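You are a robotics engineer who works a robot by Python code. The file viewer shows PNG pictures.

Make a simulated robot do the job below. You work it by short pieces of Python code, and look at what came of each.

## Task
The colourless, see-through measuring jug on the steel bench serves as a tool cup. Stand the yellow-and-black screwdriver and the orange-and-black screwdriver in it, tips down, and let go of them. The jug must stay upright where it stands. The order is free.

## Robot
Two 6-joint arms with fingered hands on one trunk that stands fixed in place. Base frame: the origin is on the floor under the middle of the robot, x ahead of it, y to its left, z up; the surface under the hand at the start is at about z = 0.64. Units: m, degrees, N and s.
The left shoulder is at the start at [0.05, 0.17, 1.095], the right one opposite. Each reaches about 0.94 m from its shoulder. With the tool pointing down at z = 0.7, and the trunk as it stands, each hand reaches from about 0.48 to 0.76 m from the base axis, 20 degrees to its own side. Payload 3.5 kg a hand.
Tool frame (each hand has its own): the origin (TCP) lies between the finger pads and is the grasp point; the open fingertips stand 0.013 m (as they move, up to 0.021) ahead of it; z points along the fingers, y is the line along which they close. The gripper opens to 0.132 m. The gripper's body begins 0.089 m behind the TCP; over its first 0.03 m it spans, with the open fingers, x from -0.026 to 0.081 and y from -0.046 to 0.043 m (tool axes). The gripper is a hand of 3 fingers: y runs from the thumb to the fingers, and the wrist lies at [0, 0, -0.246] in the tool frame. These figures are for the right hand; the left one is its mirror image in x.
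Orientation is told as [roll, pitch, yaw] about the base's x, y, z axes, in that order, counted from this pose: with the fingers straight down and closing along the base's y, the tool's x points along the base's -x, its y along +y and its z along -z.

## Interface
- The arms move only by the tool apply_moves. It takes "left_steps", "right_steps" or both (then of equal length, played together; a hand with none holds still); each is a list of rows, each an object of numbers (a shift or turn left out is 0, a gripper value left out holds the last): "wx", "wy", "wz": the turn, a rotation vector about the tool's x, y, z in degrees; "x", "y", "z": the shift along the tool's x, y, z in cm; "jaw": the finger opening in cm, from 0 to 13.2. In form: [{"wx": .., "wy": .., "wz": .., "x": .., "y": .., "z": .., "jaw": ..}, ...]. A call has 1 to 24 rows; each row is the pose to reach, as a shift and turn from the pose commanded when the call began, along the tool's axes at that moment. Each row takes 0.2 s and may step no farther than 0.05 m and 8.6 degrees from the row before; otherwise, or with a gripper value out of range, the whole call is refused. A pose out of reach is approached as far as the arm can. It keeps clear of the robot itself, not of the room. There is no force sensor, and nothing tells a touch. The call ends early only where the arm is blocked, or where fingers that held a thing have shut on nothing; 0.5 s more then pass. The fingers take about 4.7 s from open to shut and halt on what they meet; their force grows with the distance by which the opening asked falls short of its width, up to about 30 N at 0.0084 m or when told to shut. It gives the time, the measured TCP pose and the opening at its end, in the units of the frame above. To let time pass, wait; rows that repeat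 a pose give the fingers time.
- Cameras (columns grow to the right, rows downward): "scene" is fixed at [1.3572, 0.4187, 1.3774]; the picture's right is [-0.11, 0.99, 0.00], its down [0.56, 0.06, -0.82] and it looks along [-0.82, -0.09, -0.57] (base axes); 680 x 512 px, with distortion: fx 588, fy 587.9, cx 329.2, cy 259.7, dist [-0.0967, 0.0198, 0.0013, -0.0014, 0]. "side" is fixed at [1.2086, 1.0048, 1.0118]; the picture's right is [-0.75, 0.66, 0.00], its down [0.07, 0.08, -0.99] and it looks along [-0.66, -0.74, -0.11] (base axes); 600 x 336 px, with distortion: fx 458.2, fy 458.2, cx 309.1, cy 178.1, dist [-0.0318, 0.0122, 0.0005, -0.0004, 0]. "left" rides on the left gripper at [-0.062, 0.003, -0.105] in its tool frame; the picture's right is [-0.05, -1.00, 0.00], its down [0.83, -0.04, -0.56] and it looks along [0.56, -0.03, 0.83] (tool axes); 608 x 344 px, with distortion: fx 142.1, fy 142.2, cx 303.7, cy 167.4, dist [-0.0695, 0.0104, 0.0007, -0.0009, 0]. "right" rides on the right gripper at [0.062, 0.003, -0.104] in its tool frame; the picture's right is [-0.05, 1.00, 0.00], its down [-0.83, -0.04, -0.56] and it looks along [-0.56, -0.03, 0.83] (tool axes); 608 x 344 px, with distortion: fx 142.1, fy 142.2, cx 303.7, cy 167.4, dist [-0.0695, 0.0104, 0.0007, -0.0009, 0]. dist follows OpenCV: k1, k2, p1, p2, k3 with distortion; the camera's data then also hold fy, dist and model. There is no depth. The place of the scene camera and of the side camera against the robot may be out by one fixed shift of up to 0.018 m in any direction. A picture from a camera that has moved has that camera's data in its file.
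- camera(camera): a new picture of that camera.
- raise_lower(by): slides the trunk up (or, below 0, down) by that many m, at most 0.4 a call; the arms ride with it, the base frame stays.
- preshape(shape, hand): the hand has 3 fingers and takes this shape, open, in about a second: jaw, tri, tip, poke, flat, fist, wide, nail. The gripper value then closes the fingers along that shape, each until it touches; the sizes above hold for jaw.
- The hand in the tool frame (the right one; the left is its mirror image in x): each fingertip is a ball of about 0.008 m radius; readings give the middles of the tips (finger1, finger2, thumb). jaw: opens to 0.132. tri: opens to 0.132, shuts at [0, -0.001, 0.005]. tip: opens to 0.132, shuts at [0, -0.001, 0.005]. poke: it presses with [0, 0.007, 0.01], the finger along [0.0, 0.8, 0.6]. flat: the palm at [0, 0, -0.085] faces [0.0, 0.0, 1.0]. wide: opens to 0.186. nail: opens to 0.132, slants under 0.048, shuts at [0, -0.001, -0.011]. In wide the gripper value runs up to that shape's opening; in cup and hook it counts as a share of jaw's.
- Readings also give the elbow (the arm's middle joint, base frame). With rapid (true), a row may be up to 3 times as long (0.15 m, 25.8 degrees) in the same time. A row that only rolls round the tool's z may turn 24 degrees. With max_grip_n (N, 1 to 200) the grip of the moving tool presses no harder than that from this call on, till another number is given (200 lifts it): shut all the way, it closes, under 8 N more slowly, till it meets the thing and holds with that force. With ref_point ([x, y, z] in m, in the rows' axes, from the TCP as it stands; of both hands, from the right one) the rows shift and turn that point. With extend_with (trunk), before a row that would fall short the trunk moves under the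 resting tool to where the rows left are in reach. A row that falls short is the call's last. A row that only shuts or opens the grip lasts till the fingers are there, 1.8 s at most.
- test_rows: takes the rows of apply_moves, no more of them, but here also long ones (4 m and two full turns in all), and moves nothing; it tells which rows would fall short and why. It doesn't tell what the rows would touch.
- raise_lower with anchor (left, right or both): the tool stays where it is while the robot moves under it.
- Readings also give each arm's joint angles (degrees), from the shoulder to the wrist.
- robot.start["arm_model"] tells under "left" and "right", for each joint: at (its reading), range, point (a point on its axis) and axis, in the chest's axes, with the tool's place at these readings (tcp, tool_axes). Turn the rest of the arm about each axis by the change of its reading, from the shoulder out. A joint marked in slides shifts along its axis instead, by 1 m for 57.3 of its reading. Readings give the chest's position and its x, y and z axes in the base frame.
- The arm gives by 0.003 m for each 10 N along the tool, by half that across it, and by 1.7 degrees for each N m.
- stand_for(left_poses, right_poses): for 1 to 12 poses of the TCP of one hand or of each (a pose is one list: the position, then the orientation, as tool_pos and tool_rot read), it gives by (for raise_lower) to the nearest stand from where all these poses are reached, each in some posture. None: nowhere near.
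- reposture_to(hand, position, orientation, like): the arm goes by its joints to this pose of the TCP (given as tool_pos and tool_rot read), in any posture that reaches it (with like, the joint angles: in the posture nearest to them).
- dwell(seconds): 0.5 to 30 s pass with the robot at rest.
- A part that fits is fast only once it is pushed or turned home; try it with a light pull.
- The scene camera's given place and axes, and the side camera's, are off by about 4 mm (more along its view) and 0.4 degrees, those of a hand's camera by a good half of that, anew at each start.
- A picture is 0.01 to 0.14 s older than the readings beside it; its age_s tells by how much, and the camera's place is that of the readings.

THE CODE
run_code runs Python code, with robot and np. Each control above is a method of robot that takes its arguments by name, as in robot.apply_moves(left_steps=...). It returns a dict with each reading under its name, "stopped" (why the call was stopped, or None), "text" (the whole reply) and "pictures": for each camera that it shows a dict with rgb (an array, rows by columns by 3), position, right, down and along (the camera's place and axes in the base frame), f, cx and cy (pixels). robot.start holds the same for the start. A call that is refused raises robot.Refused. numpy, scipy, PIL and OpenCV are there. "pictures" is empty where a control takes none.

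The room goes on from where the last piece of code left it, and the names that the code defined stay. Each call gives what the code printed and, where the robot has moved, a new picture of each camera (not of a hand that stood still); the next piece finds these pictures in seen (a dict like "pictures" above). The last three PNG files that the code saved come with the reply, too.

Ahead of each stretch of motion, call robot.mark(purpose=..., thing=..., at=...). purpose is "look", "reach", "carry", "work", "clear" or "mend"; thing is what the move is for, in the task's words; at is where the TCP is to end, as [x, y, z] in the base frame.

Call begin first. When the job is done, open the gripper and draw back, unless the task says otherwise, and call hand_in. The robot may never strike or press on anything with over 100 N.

Request:
begin()

```text
The code runs in /workdir/runs/start0.
t: 0.0
left_tool_pos: [0.4434, 0.4923, 1.0871]
left_tool_rot: [0.0, -0.2, 0.0]
left_gripper_width: 0.1317
left_shape: jaw
left_fingertips: [[-0.0117, 0.0736, 0.0048], [0.0115, 0.0736, 0.0045], [-0.0008, -0.0754, 0.0042]]
left_joint angles: [39.4, 115.4, 0.0, 8.0, 0.1, -115.2, 50.7]
left_elbow: [0.369, 0.4347, 1.2907]
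right_tool_pos: [0.6696, 0.0005, 1.0274]
right_tool_rot: [0.0, 0.1, 0.0]
right_gripper_width: 0.1321
right_shape: jaw
right_fingertips: [[0.0115, 0.0738, 0.0051], [-0.0117, 0.0744, 0.0051], [0.0, -0.0748, 0.0039]]
right_joint angles: [-15.3, 105.8, 0.0, 14.2, 0.0, -105.8, -74.7]
right_elbow: [0.5752, -0.0269, 1.2509]
trunk travel left (down, up): [-0.58, 0.13]
chest position: [0.0003, 0.002, 1.094]
chest axes: [[1.0, -0.0002, -0.0009], [0.0002, 1.0, -0.0006], [0.0009, 0.0006, 1.0]]
at 0 s; pictures: scene, right, left, side
```

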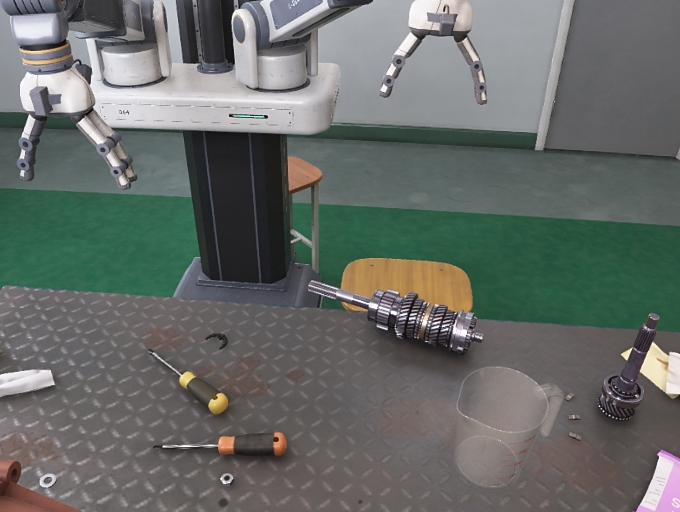

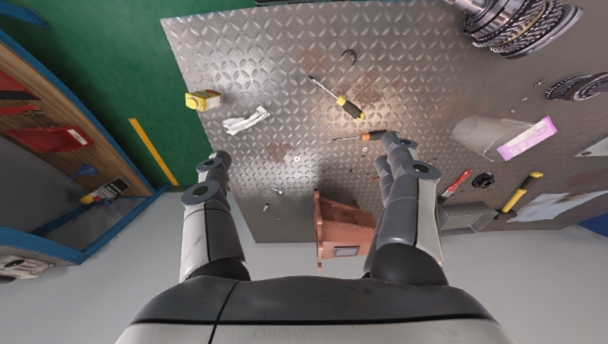

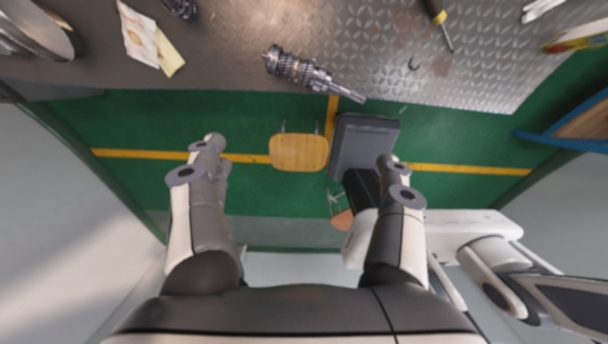

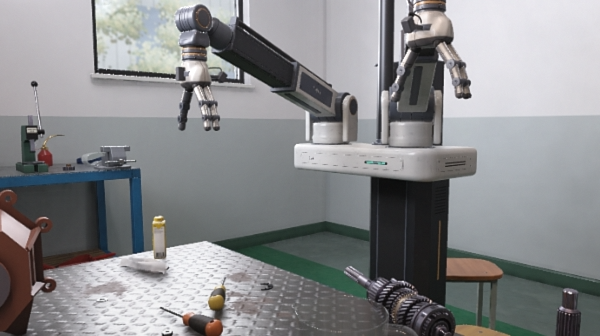

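```python
import cv2, json
from PIL import Image
S=robot.start
print(S.keys())
print(json.dumps(S['arm_model'],default=lambda o:np.array(o).tolist()))
for k,p in S['pictures'].items():
    print(k,{a:(b if a!='rgb' else b.shape) for a,b in p.items()})
def crop(p,box,s,name):
    im=Image.fromarray(np.asarray(p['rgb']).astype(np.uint8)).crop(box)
    im=im.resize((im.width*s,im.height*s),Image.BICUBIC); im.save(name)
crop(S['pictures']['scene'],(120,320,320,500),5,'a.png')
crop(S['pictures']['scene'],(420,330,620,510),5,'b.png')
crop(S['pictures']['right'],(280,40,580,200),4,'c.png')
```

```text
dict_keys(['stopped', 'text', 't', 'left_tool_pos', 'left_tool_rot', 'left_gripper_width', 'left_shape', 'left_fingertips', 'left_joint angles', 'left_elbow', 'right_tool_pos', 'right_tool_rot', 'right_gripper_width', 'right_shape', 'right_fingertips', 'right_joint angles', 'right_elbow', 'trunk travel left (down, up)', 'chest position', 'chest axes', 'pictures', 'arm_model'])
{"left": {"at": [39.42, 115.37, 0.0, 8.04, 0.11, -115.17, 50.67], "range": [[-107.0, 107.0], [38.0, 138.0], [0.0, 0.0], [0.0, 16.0], [-164.0, 164.0], [-115.0, 115.0], [-172.0, 172.0]], "point": [[0.0491, 0.1694, -0.1291], [0.049, 0.1693, 0.0009], [0.2583, 0.3414, 0.1297], [0.3701, 0.4334, 0.1986], [0.3701, 0.4334, 0.1986], [0.4399, 0.4907, 0.2415], [0.4402, 0.4908, 0.1765]], "axis": [[-0.0009, -0.0006, 1.0], [0.635, -0.7725, 0.0001], [0.0, 0.0, 0.0], [0.6976, 0.5735, 0.4294], [-0.6976, -0.5735, -0.4294], [0.6344, -0.773, 0.0018], [-0.0047, -0.0015, 1.0]], "slides": [false, false, false, true, false, false, false], "tcp": [0.441, 0.4911, -0.0048], "tool_axes": [[-1.0, -0.0009, -0.0047], [-0.0009, 1.0, 0.0015], [0.0047, 0.0015, -1.0]]}, "right": {"at": [-15.28, 105.82, 0.0, 14.16, 0.0, -105.82, -74.71], "range":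 [[-107.0, 107.0], [38.0, 138.0], [0.0, 0.0], [0.0, 16.0], [-164.0, 164.0], [-115.0, 115.0], [-172.0, 172.0]], "point": [[0.0491, -0.1706, -0.1293], [0.049, -0.1707, 0.0007], [0.3273, -0.0947, 0.0828], [0.5752, -0.027, 0.1559], [0.5752, -0.027, 0.1559], [0.668, -0.0017, 0.1833], [0.6681, -0.0016, 0.1183]], "axis": [[0.0009, 0.0006, -1.0], [0.2635, -0.9647, -0.0003], [0.0, 0.0, 0.0], [0.9279, 0.2534, 0.2737], [0.9279, 0.2534, 0.2737], [0.2635, -0.9647, -0.0003], [0.001, 0.0006, -1.0]], "slides": [false, false, false, true, false, false, false], "tcp": [0.6682, -0.0015, -0.0631], "tool_axes": [[-1.0, 0.0002, -0.001], [0.0002, 1.0, 0.0006], [0.001, 0.0006, -1.0]]}}
scene {'position': array([1.3572, 0.4187, 1.3774]), 'right': array([-0.1056,  0.9944,  0.    ]), 'down': array([ 0.5643,  0.0599, -0.8234]), 'along': array([-0.8188, -0.0869, -0.5675]), 'f': 588.0, 'cx': 329.2, 'cy': 259.7, 'fy': 587.9, 'dist': array([-0.0967,  0.0198,  0.0013, -0.0014,  0.    ]), 'model': 'radial', 'age_s': 0.081, 'rgb': (512, 680, 3)}
right {'position': array([0.6092, 0.0024, 1.1339]), 'right': array([ 5.170e-02,  9.986e-01, -3.000e-04]), 'down': array([ 0.8311, -0.0429,  0.5546]), 'along': array([ 0.5538, -0.0289, -0.8321]), 'f': 142.1, 'cx': 303.7, 'cy': 167.4, 'fy': 142.2, 'dist': array([-0.0695,  0.0104,  0.0007, -0.0009,  0.    ]), 'model': 'radial', 'age_s': 0.027, 'rgb': (344, 608, 3)}
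left {'position': array([0.5049, 0.4927, 1.1925]), 'right': array([ 0.0529, -0.9986, -0.001 ]), 'down': array([-0.831 , -0.0446,  0.5545]), 'along': array([-0.5537, -0.0284, -0.8323]), 'f': 142.1, 'cx': 303.7, 'cy': 167.4, 'fy': 142.2, 'dist': array([-0.0695,  0.0104,  0.0007, -0.0009,  0.    ]), 'model': 'radial', 'age_s': 0.04, 'rgb': (344, 608, 3)}
side {'position': array([1.2086, 1.0048, 1.0118]), 'right': array([-0.7485,  0.6631,  0.    ]), 'down': array([ 0.0738,  0.0833, -0.9938]), 'along': array([-0.659 , -0.7439, -0.1113]), 'f': 458.2, 'cx': 309.1, 'cy': 178.1, 'fy': 458.2, 'dist': array([-0.0318,  0.0122,  0.0005, -0.0004,  0.    ]), 'model': 'radial', 'age_s': 0.103, 'rgb': (336, 600, 3)}
at 0 s; pictures: a.png, b.png, c.png
```

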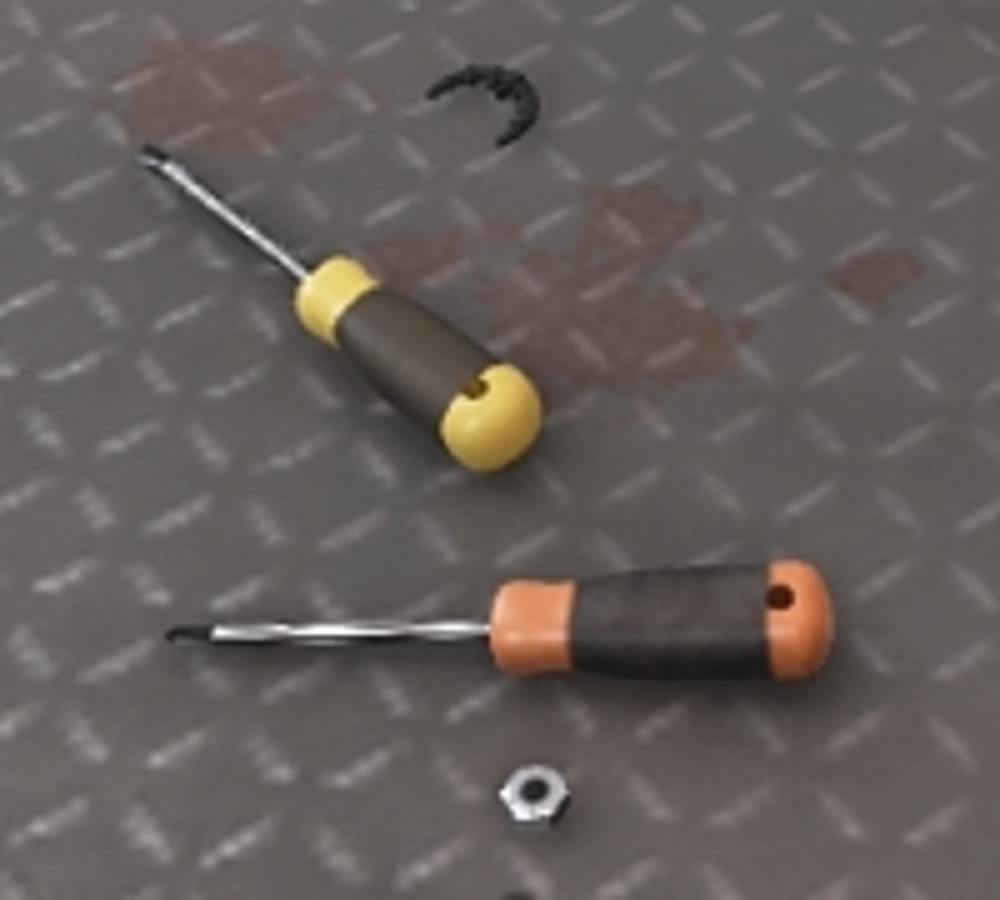

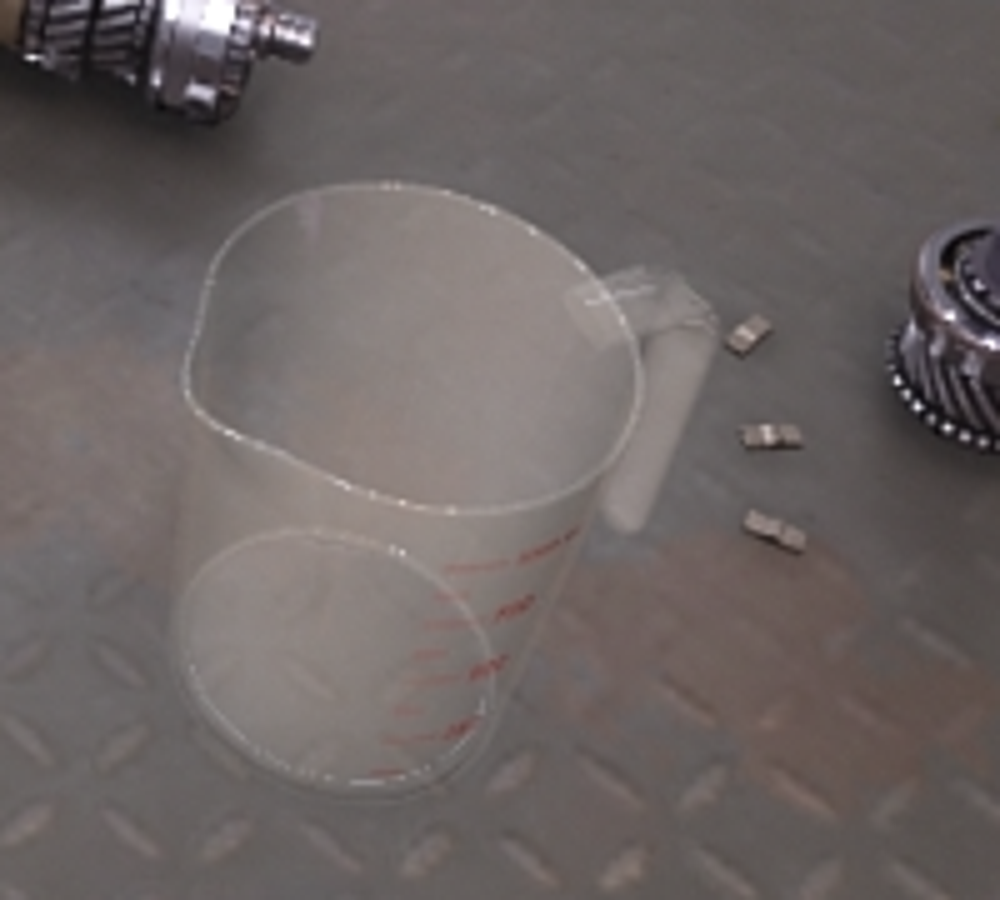

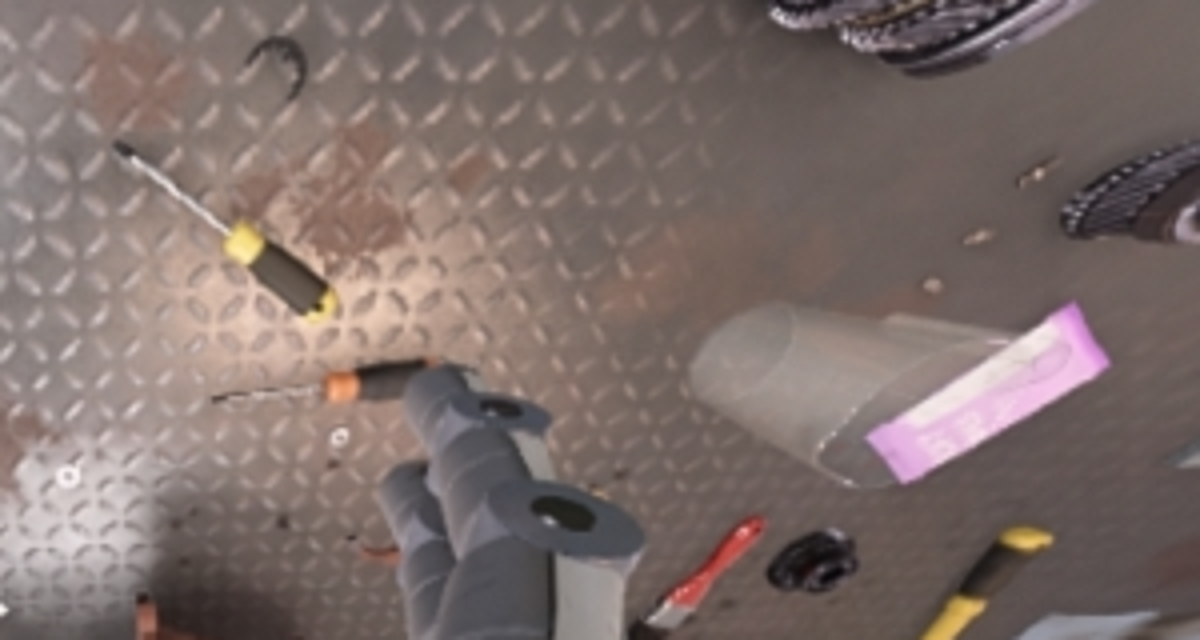

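```python
from scipy.spatial.transform import Rotation as Rot
from scipy.optimize import least_squares
P0=S['pictures']
def K(p): return np.array([[p['f'],0,p['cx']],[0,p.get('fy',p['f']),p['cy']],[0,0,1]])
def Rc(p): return np.array([p['right'],p['down'],p['along']],float).T
def ray(p,u,v):
    x=cv2.undistortPointsIter(np.array([[[u,v]]],float),K(p),np.array(p['dist'],float),None,None,(3,100,1e-9))[0,0]
    d=Rc(p)@np.array([x[0],x[1],1]); return np.array(p['position'],float),d/np.linalg.norm(d)
def onz(p,u,v,z):
    o,d=ray(p,u,v); return o+d*(z-o[2])/d[2]
def proj(p,X):
    X=np.atleast_2d(np.array(X,float)); c=(X-p['position'])@Rc(p)
    return cv2.projectPoints(c,np.zeros(3),np.zeros(3),K(p),np.array(p['dist'],float))[0][:,0]
def tri(*obs):
    A=np.zeros((3,3));b=np.zeros(3);rs=[]
    for p,u,v in obs:
        o,d=ray(p,u,v);M=np.eye(3)-np.outer(d,d);A+=M;b+=M@o;rs.append((o,M))
    X=np.linalg.solve(A,b); return X.round(4),[round(float(np.linalg.norm(M@(X-o))),4) for o,M in rs]
def un(box,s,u,v): return (box[0]+(u+.5)/s-.5,box[1]+(v+.5)/s-.5)
A=lambda u,v:(P0['scene'],*un((120,320),5,u,v))
B=lambda u,v:(P0['scene'],*un((420,330),5,u,v))
C=lambda u,v:(P0['right'],*un((280,40),4,u,v))
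for n,a,c in [('ytip',A(145,150),C(117,145)),('yneck',A(310,278),C(230,233)),('otip',A(167,635),C(213,399)),('oneck',A(492,630),C(328,389)),('nut',A(535,792),C(339,437)),('washer',(P0['scene'],47.5,480.5),C(68,476)),('clip1',A(428,97),C(247,64)),('clip2',A(498,145),C(289,99)),('k1',B(748,335),C(1037,173)),('k2',B(772,436),C(978,237)),('k3',B(775,532),C(932,285))]:
    print(n,tri(a,c),onz(*a,0.645).round(4),onz(*c,0.645).round(4))
crop(P0['side'],(140,260,440,336),4,'a.png')
crop(P0['left'],(380,0,520,100),7,'b.png')
crop(P0['right'],(420,100,608,250),6,'c.png')
```

```text
ytip (array([0.6134, 0.0135, 0.6409]), [0.0049, 0.0049]) [0.6201 0.0117 0.645 ] [0.6109 0.0177 0.645 ]
yneck (array([0.6777, 0.0987, 0.6515]), [0.0057, 0.0057]) [0.6751 0.0912 0.645 ] [0.6756 0.105  0.645 ]
otip (array([0.8208, 0.0956, 0.6407]), [0.0048, 0.0048]) [0.8261 0.0933 0.645 ] [0.8166 0.0989 0.645 ]
oneck (array([0.812 , 0.1975, 0.6496]), [0.0058, 0.0058]) [0.8122 0.1914 0.645 ] [0.8112 0.2046 0.645 ]
nut (array([0.8635, 0.2209, 0.6434]), [0.0038, 0.0038]) [0.8668 0.2183 0.645 ] [0.8609 0.2236 0.645 ]
washer (array([ 0.8983, -0.0436,  0.6353]), [0.0025, 0.0025]) [ 0.9048 -0.0402  0.645 ] [ 0.8913 -0.0405  0.645 ]
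clip1 (array([0.5668, 0.1072, 0.6365]), [0.0061, 0.0061]) [0.5807 0.1065 0.645 ] [0.5642 0.1106 0.645 ]
clip2 (array([0.5891, 0.1397, 0.6363]), [0.006, 0.006]) [0.6029 0.1388 0.645 ] [0.5862 0.1424 0.645 ]
k1 (array([0.6485, 0.7535, 0.6433]), [0.0066, 0.0066]) [0.6579 0.7474 0.645 ] [0.6453 0.7613 0.645 ]
k2 (array([0.6927, 0.7517, 0.6428]), [0.0061, 0.0061]) [0.7016 0.7458 0.645 ] [0.6899 0.758  0.645 ]
k3 (array([0.7311, 0.7448, 0.6421]), [0.0067, 0.0067]) [0.7409 0.7381 0.645 ] [0.728  0.7507 0.645 ]
at 0 s; pictures: a.png, b.png, c.png
```

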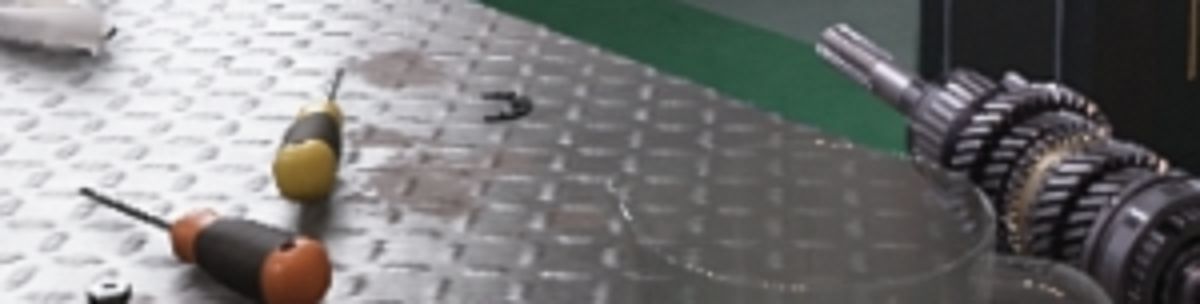

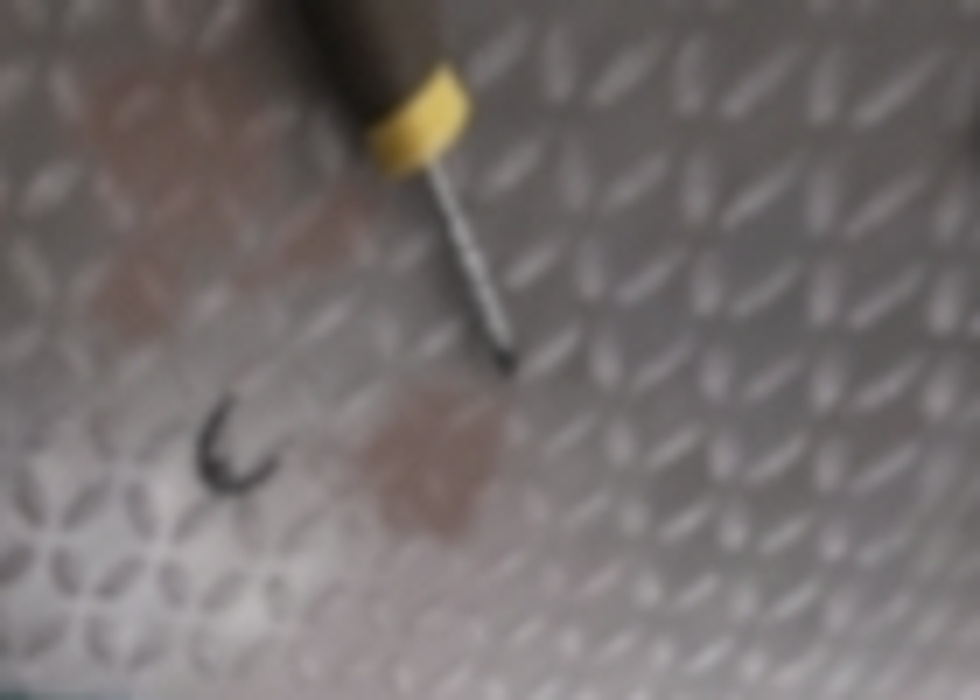

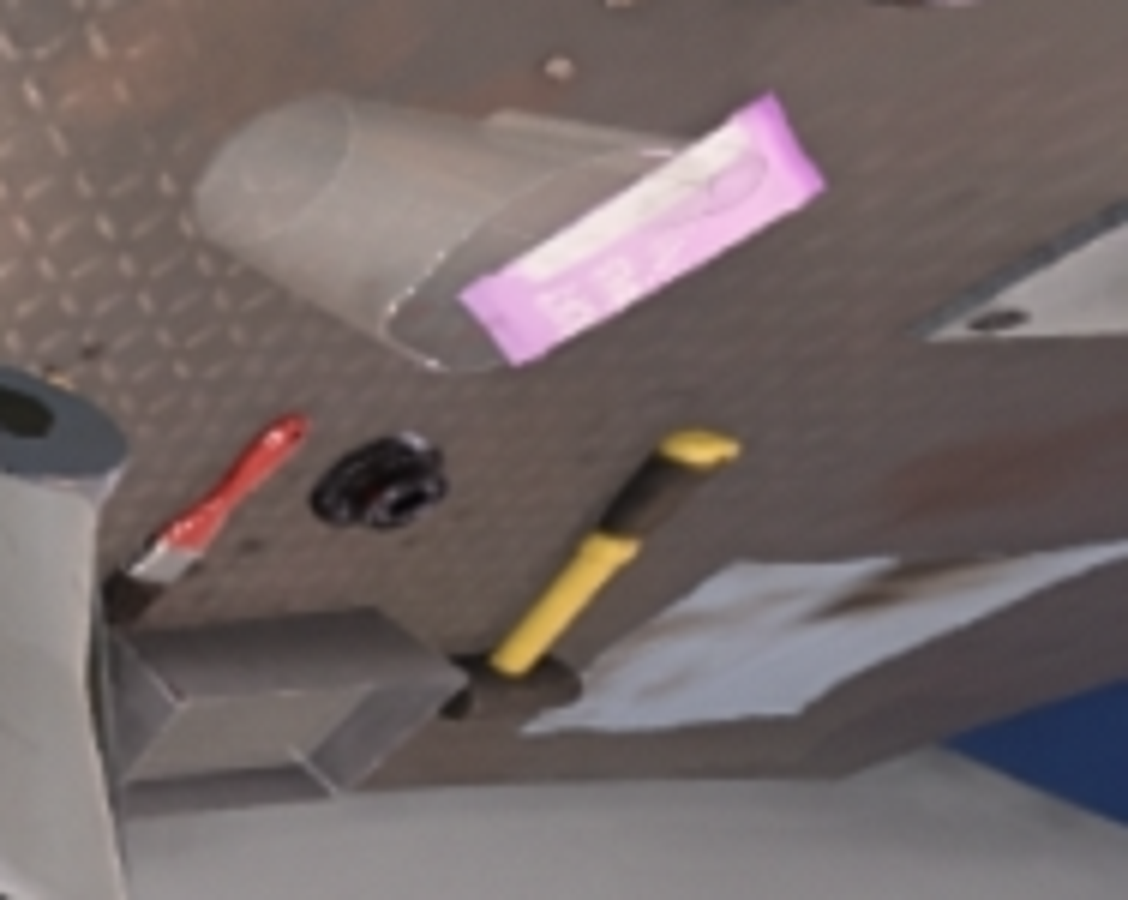

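```python
R0=np.diag([-1.,1,-1])
def rotm(rpy): return Rot.from_euler('xyz',rpy,degrees=True).as_matrix()@R0
def rpy(R): return Rot.from_matrix(R@R0.T).as_euler('xyz',degrees=True)
def tips(r,h): return np.array(r[h+'_tool_pos'])+np.array(r[h+'_fingertips'])@rotm(r[h+'_tool_rot']).T
def view(p,box,s,pts=None,name=None,lines=None):
    im=Image.fromarray(np.asarray(p['rgb']).astype(np.uint8)).crop(box)
    im=np.array(im.resize((im.width*s,im.height*s),Image.BICUBIC))
    f=lambda X:((proj(p,X)-np.array(box[:2])+.5)*s-.5)
    if pts is not None:
        for q in f(pts):
            if abs(q).max()<1e4: cv2.circle(im,tuple(int(round(a)) for a in q),3,(255,0,0),-1)
    for L in lines or []:
        cv2.polylines(im,[f(L).round().astype(np.int32)],False,(0,255,0),1)
    if name: Image.fromarray(im).save(name)
    return im
T=np.vstack([tips(S,'left'),tips(S,'right')])
a=view(P0['scene'],(10,140,150,200),8,T);b=view(P0['scene'],(365,60,505,120),8,T)
Image.fromarray(np.vstack([a,b])).save('a.png')
a=view(P0['side'],(150,90,250,140),10,T);b=view(P0['side'],(380,65,480,115),10,T)
Image.fromarray(np.vstack([a,b])).save('b.png')
print(T,proj(P0['scene'],T),proj(P0['side'],T))
```

```text
[[ 0.45511668  0.5659      1.08234087]
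 [ 0.43191578  0.5659      1.08255988]
 [ 0.44421466  0.4169      1.08290282]
 [ 0.65809112  0.0743      1.02232008]
 [ 0.68129108  0.0749      1.02227959]
 [ 0.66959319 -0.0743      1.02350001]] [[485.56359061  93.22588164]
 [483.82535838  88.31581861]
 [389.29599653  86.29771029]
 [134.97282112 171.11235219]
 [128.94087051 178.72298763]
 [ 32.32547763 170.33950531]] [[461.72077331  87.3831862 ]
 [468.40205653  88.01926716]
 [398.36787926  91.90135749]
 [220.11732603 122.28954057]
 [211.31250977 122.2523136 ]
 [185.76683509 122.29230657]]
at 0 s; pictures: a.png, b.png
```

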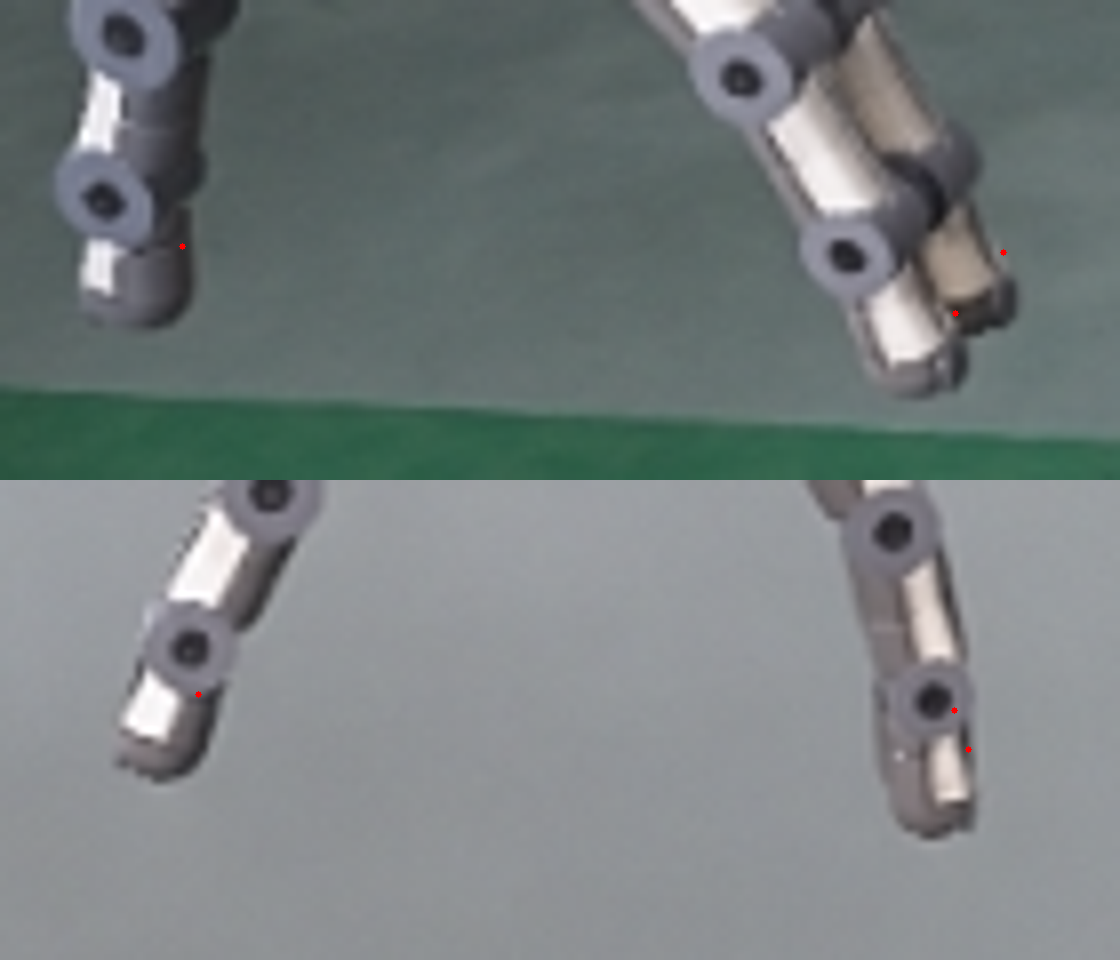

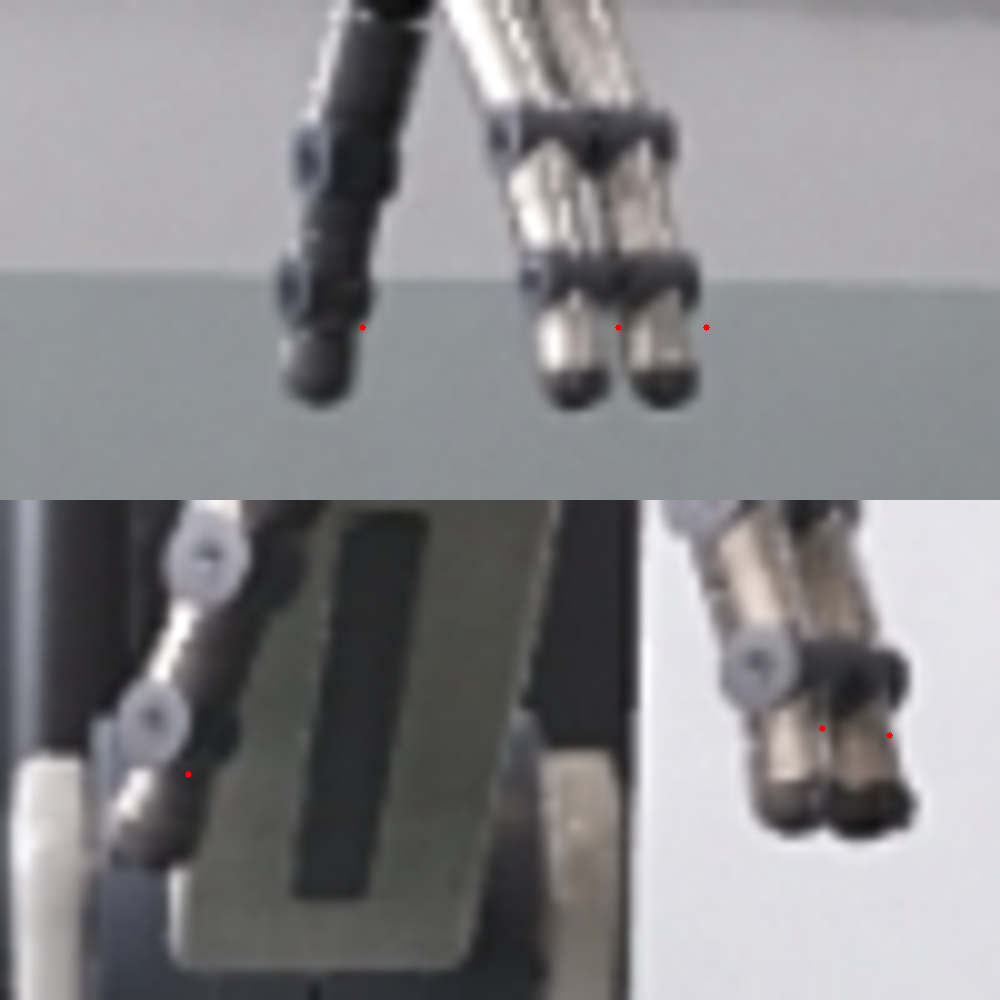

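```python
def adj(p,d):
    q=dict(p);q['position']=np.array(p['position'])+d[:3];R=Rot.from_rotvec(d[3:6]).as_matrix()@Rc(p)
    q['right'],q['down'],q['along']=R.T;return q
uA=lambda u,v:('scene',un((120,320),5,u,v));uB=lambda u,v:('scene',un((420,330),5,u,v));uC=lambda u,v:('right',un((280,40),4,u,v))
uD=lambda u,v:('side',un((140,260),4,u,v));uE=lambda u,v:('left',un((380,0),7,u,v))
ctrl=[(T[0],'scene',un((365,60),8,932,797-480)),(T[2],'scene',un((365,60),8,163,740-480)),(T[3],'scene',un((10,140),8,966,286)),(T[4],'scene',un((10,140),8,915,348)),(T[5],'scene',un((10,140),8,137,280)),
(T[5],'side',un((150,90),10,320,373)),(T[4],'side',un((150,90),10,574,375)),(T[3],'side',un((150,90),10,663,375)),
(T[2],'side',un((380,65),10,150,330)),(T[0],'side',un((380,65),10,793,292)),(T[1],'side',un((380,65),10,862,296))]
feat={'ytip':[uA(145,150),uC(117,145),uD(341,69),uE(511,372)],'yneck':[uA(310,278),uC(230,233),uE(428,160)],'otip':[uA(167,635),uC(213,399),uD(81,190)],'oneck':[uA(492,630),uC(328,389)],'nut':[uA(535,792),uC(339,437),uD(108,287)],'washer':[('scene',(47.5,480.5)),uC(68,476)],
'c1':[uA(428,97),uC(247,64),uD(484,95),uE(279,458)],'c2':[uA(498,145),uC(289,99),uD(483,119),uE(229,397)],'k1':[uB(748,335),uC(1037,173)],'k2':[uB(772,436),uC(978,237)],'k3':[uB(775,532),uC(932,285)],'ohole':[uA(780,597),uD(287,244)],'yhole':[uA(475,388),uC(318,306)]}
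names=list(feat);cams=['scene','side','right','left']
X0=np.array([tri(*[(P0[c],*uv) for c,uv in feat[n]])[0] for n in names])
def unpack(x):
    D={c:x[3+6*i:9+6*i].copy() for i,c in enumerate(cams)}
    D['scene'][:3]+=x[:3];D['side'][:3]+=x[:3]
    return D,x[27:].reshape(-1,3)
def res(x):
    D,X=unpack(x);Q={c:adj(P0[c],D[c]) for c in cams};r=[x[:3]/.01]
    for i,c in enumerate(cams):
        k=1 if i<2 else .6
        r+= [x[3+6*i:6+6*i]/(.003*k),x[6+6*i:9+6*i]/np.radians(.3*k)]
    for Xc,c,uv in ctrl: r.append((proj(Q[c],Xc)[0]-uv)/.7)
    for n,Xn in zip(names,X):
        for c,uv in feat[n]: r.append((proj(Q[c],Xn)[0]-uv)/.5)
    return np.concatenate(r)
sol=least_squares(res,np.r_[np.zeros(27),X0.ravel()],x_scale=.01)
D,X=unpack(sol.x);print(sol.cost,sol.x[:3])
for c in cams: print(c,D[c][:3].round(4),np.degrees(D[c][3:]).round(2))
F=dict(zip(names,X))
for n in names: print(n,F[n].round(4))
Q={c:adj(P0[c],D[c]) for c in cams}
```

```text
12.099279638887406 [-0.00591464 -0.00075102  0.00718692]
scene [-0.0039  0.0006  0.0066] [ 0.43  0.06 -0.21]
side [-0.0085 -0.0022  0.0085] [-0.07  0.19 -0.17]
right [ 0.0001  0.0003 -0.0012] [0.03 0.   0.02]
left [-0.0005  0.      0.0001] [ 0.01  0.03 -0.05]
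ytip [0.6102 0.0184 0.6455]
yneck [0.673  0.1022 0.6536]
otip [0.8166 0.0991 0.6442]
oneck [0.8083 0.2004 0.6526]
nut [0.859  0.2248 0.6466]
washer [ 0.8928 -0.0384  0.6394]
c1 [0.5653 0.1117 0.6417]
c2 [0.5871 0.144  0.6404]
k1 [0.6452 0.7607 0.645 ]
k2 [0.6896 0.7587 0.6447]
k3 [0.7281 0.7516 0.6438]
ohole [0.801  0.2881 0.6718]
yhole [0.7288 0.1758 0.6695]
at 0 s; pictures: none, as the robot has not moved
```

```python
rim_s=[un((420,330),5,*q) for q in [(235,232),(300,195),(392,186),(492,210),(560,250),(615,305),(641,380),(620,445),(560,492),(450,512),(380,498)]]
rim_d=[un((140,260),4,*q) for q in [(830,143),(900,156),(965,182),(995,225),(950,265),(880,283),(785,287),(700,271)]]
rim_r=[un((420,100),6,*q) for q in [(520,196),(580,166),(650,152)]]
base_s=[un((420,330),5,*q) for q in [(315,531),(398,550),(460,598),(492,680),(470,740),(420,775),(360,782),(280,765),(225,720),(190,668),(182,610),(225,550)]]
def jr(x):
    cx,cy,zr,rr,rb=x;r=[]
    for c,L,w in (('scene',rim_s,1),('side',rim_d,.4),('right',rim_r,.3)):
        for uv in L: r.append(w*(np.linalg.norm(onz(Q[c],*uv,zr)[:2]-[cx,cy])-rr))
    for uv in base_s: r.append(np.linalg.norm(onz(Q['scene'],*uv,.644)[:2]-[cx,cy])-rb)
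    return r
sj=least_squares(jr,[.8,.6,.78,.055,.045]);print(sj.x,np.round(sj.fun,4))
J=sj.x
def circ(c,r,z): t=np.linspace(0,2*np.pi,60);return np.c_[c[0]+r*np.cos(t),c[1]+r*np.sin(t),np.full(60,z)]
JL=[circ(J,J[3],J[2]),circ(J,J[4],.644)]
view(Q['scene'],(420,330,620,510),5,None,'a.png',JL);view(Q['right'],(420,100,608,200),6,None,'b.png',JL);view(Q['side'],(140,260,440,336),4,None,'c.png',JL)
print('spout',onz(Q['scene'],*un((420,330),5,187,395),J[2]))
s=Q['scene'];g=lambda u,v,z:onz(s,*un((120,320),5,u,v),z).round(4)
print('o butt',g(835,618,.658),'collar end',g(572,626,.654),'cap',g(768,620,.657))
print('y cap centre',g(492,418,.658), onz(Q['right'],*un((280,40),4,334,316),.658))
def wid(a,b,X):
    o,d1=ray(s,*un((120,320),5,*a));o,d2=ray(s,*un((120,320),5,*b));return np.linalg.norm(d1-d2)*np.linalg.norm(X-o)
print(wid((700,565),(700,681),g(700,622,.656)),wid((790,560),(790,680),g(790,622,.656)),wid((520,578),(520,675),g(520,622,.656)),wid((565,582),(565,670),g(520,622,.656)))
print(wid((440,320),(385,407),g(412,363,.656)),wid((525,372),(458,461),g(492,418,.658)))
```

```text
[0.78641823 0.60557159 0.78286554 0.05862085 0.04614597] [ 0.0009  0.0004 -0.0004 -0.0007 -0.001  -0.      0.0003 -0.      0.
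  0.0013  0.0012  0.001  -0.0001 -0.0003 -0.0002 -0.0008 -0.0009 -0.0001
  0.0003 -0.0022 -0.002  -0.0015 -0.0003  0.0009  0.0011  0.0005 -0.0001
 -0.0003 -0.0011 -0.0001 -0.0016 -0.0007  0.0008  0.0009]
spout [0.8130402  0.53968768 0.78286554]
o butt [0.7962 0.3034 0.658 ] collar end [0.8052 0.2243 0.654 ] cap [0.7984 0.2833 0.657 ]
y cap centre [0.7306 0.1808 0.658 ] [0.74074744 0.19414586 0.658     ]
0.03395328972035324 0.03513099421932381 0.028404859033731193 0.025819282987028354
0.03299645133156802 0.034884525763373996
at 0 s; pictures: a.png, b.png, c.png
```

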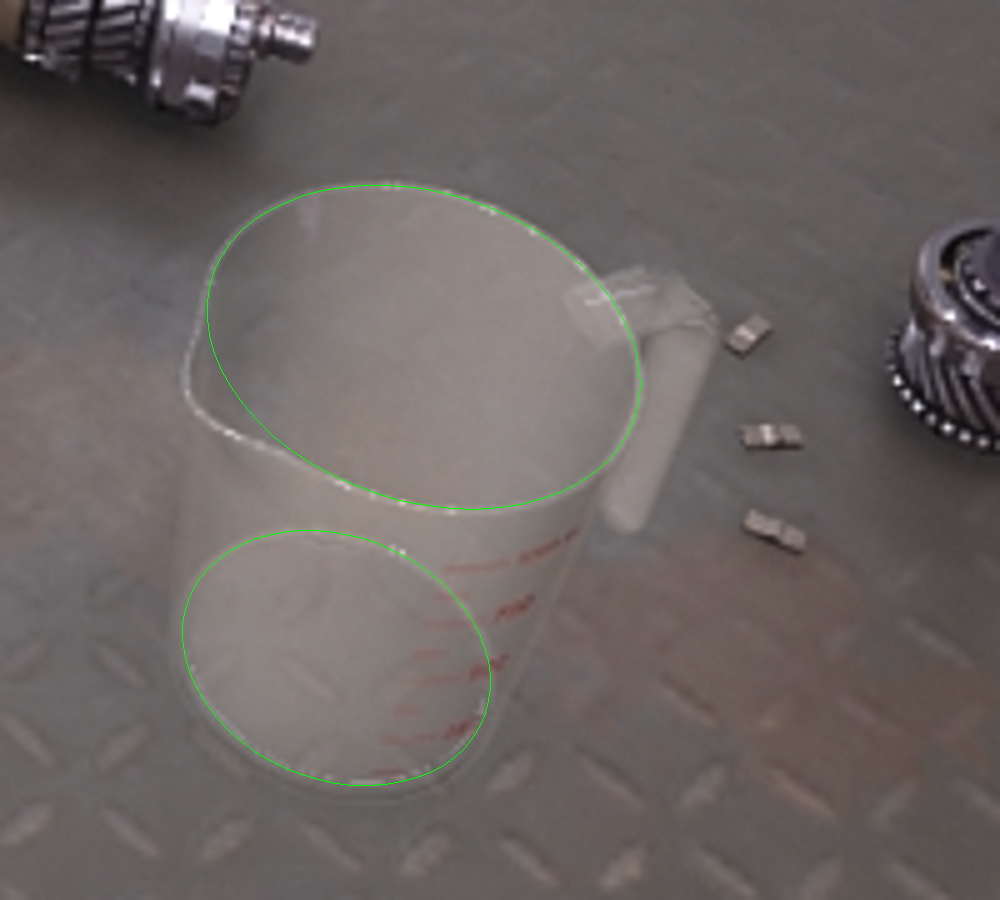

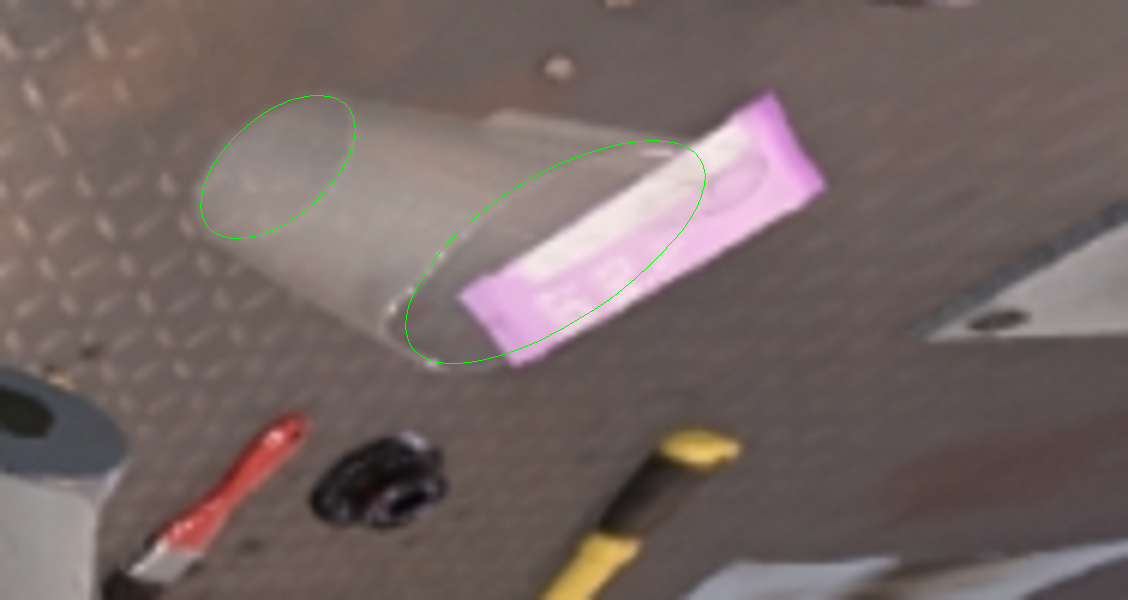

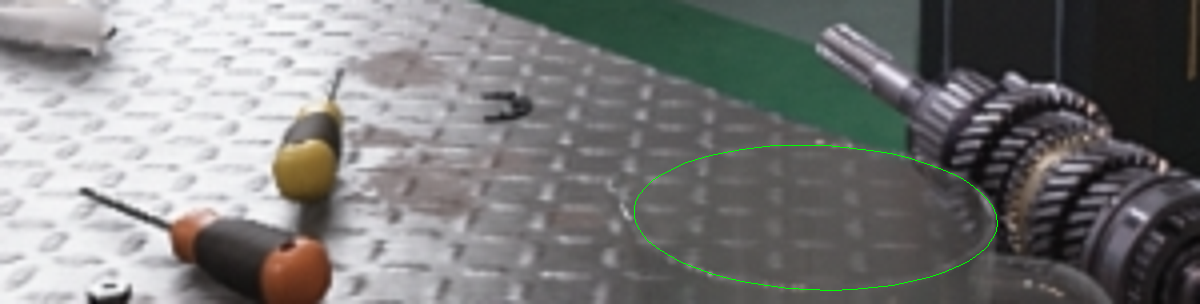

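```python
AM=S['arm_model']['left']
def fk(q,chest_z):
    R=np.eye(3);t=np.zeros(3)
    for i in range(7):
        d=q[i]-AM['at'][i];ax=np.array(AM['axis'][i]);pt=np.array(AM['point'][i])
        if i==2: continue
        ax=ax/np.linalg.norm(ax)
        if AM['slides'][i]: Ri=np.eye(3);ti=ax*d/57.3
        else: Ri=Rot.from_rotvec(ax*np.radians(d)).as_matrix();ti=pt-Ri@pt
        t=R@ti+t;R=R@Ri
    CA=np.array(S['chest axes']).T
    return CA@(R@np.array(AM['tcp'])+t)+[.0003,.002,chest_z], CA@R@np.array(AM['tool_axes']).T
def ik(p,R,cz,q0=(15,88,0,14,0,-70,120)):
    idx=[0,1,3,4,5,6]
    def f(x):
        q=np.zeros(7);q[idx]=x;pp,RR=fk(q,cz);return np.r_[(pp-p)*5,Rot.from_matrix(RR.T@R).as_rotvec()]
    s=least_squares(f,np.array(q0,float)[idx]);q=np.zeros(7);q[idx]=s.x;return q
print(fk(S['left_joint angles'],1.094))
def unit(v): v=np.array(v,float);return v/np.linalg.norm(v)
def rv(ax,deg): return Rot.from_rotvec(unit(ax)*np.radians(deg)).as_matrix()
def grasp(tip,butt,s,alpha,roll,ahead=.010):
    u=unit(butt-tip);c=tip+u*s;x=-u;z=unit(np.array([0,0,-1.])-x*(-x[2]));y=np.cross(z,x)
    R=np.c_[x,y,z]@rv([1,0,0],roll)@rv([0,1,0],alpha)
    return c-R[:,2]*ahead,R
ot,ob=np.array([.8170,.0991,.6440]),np.array([.7970,.3034,.6595])
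yt,yb=np.array([.6102,.0184,.6445]),np.array([.7395,.1925,.6595])
print(np.linalg.norm(ob-ot),np.linalg.norm(yb-yt))
for n,t,b,s_ in (('o',ot,ob,.175),('y',yt,yb,.183)):
  for al in (0,10,15,20):
    for ro in ((13,16,19) if n=='o' else (0,5,10)):
        p,R=grasp(t,b,s_,al,ro);print(n,al,ro,ik(p,R,.944).round(1),rpy(R).round(1))
crop(P0['scene'],(160,40,480,320),3,'a.png');crop(P0['side'],(280,120,540,336),4,'b.png')
```

```text
(array([0.44089687, 0.49242219, 1.08847404]), array([[-1.00000458e+00, -9.47052773e-04,  3.70023266e-03],
       [-9.50868800e-04,  1.00000076e+00,  1.02017777e-03],
       [-3.69973052e-03,  1.02107764e-03, -1.00000539e+00]]))
0.20586097250328922 0.21738054190750383
o 0 13 [  6.3  86.8   0.   16.1  -4.2 -73.8 179.5] [-13.   -4.3  95.6]
o 0 16 [  6.4  86.5   0.   15.3  -4.2 -70.5 179.5] [-16.   -4.3  95.6]
o 0 19 [  6.4  86.1   0.   14.6  -4.1 -67.1 179.4] [-19.   -4.3  95.6]
o 10 13 [ 10.   86.8   0.   16.2   7.  -74.5 172.8] [-13.    5.4  93.3]
o 10 16 [ 10.1  86.5   0.   15.5   7.5 -71.3 172. ] [-16.    5.3  92.8]
o 10 19 [ 10.2  86.1   0.   14.8   8.  -68.  171.2] [-19.    5.1  92.3]
o 15 13 [ 11.8  86.6   0.   16.4  12.5 -75.4 169.6] [-13.2  10.3  92.2]
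o 15 16 [ 11.9  86.3   0.   15.7  13.1 -72.2 168.5] [-16.2  10.1  91.4]
o 15 19 [ 12.   85.9   0.   15.   13.8 -69.1 167.3] [-19.2   9.9  90.7]
o 20 13 [ 13.5  86.2   0.   16.7  17.9 -76.5 166.6] [-13.4  15.2  91. ]
o 20 16 [ 13.7  85.9   0.   16.   18.7 -73.5 165.1] [-16.5  14.9  90. ]
o 20 19 [ 13.8  85.5   0.   15.3  19.5 -70.5 163.6] [-19.6  14.6  89. ]
y 0 0 [ -1.8  87.2   0.   13.8  -3.3 -85.  145.4] [ 0.  -4.  53.4]
y 0 5 [ -0.6  87.1   0.   12.7  -0.3 -80.7 143.9] [-5.  -4.  53.4]
y 0 10 [  0.6  86.7   0.   11.7   3.  -76.4 142. ] [-10.   -4.   53.4]
y 10 0 [  1.3  87.3   0.   15.3   4.8 -91.  142. ] [-0.   6.  53.4]
y 10 5 [  2.5  87.1   0.   14.3   7.8 -87.1 139.9] [-5.   6.  52.5]
y 10 10 [  3.7  86.8   0.   13.4  11.1 -83.3 137.5] [-10.    5.9  51.7]
y 15 0 [  2.7  87.1   0.   16.1   8.5 -94.1 140.8] [ 0.  11.  53.4]
y 15 5 [  3.9  86.9   0.   15.1  11.6 -90.4 138.4] [-5.1 11.  52.1]
y 15 10 [  5.1  86.6   0.   14.2  14.8 -86.9 135.8] [-10.2  10.8  50.8]
y 20 0 [  4.1  86.7   0.   16.9  12.2 -97.1 139.7] [ 0.  16.  53.4]
y 20 5 [  5.2  86.5   0.   16.   15.2 -93.7 137.2] [-5.2 16.  51.6]
y 20 10 [  6.4  86.2   0.   15.1  18.3 -90.4 134.4] [-10.4  15.7  49.9]
at 0 s; pictures: a.png, b.png
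```

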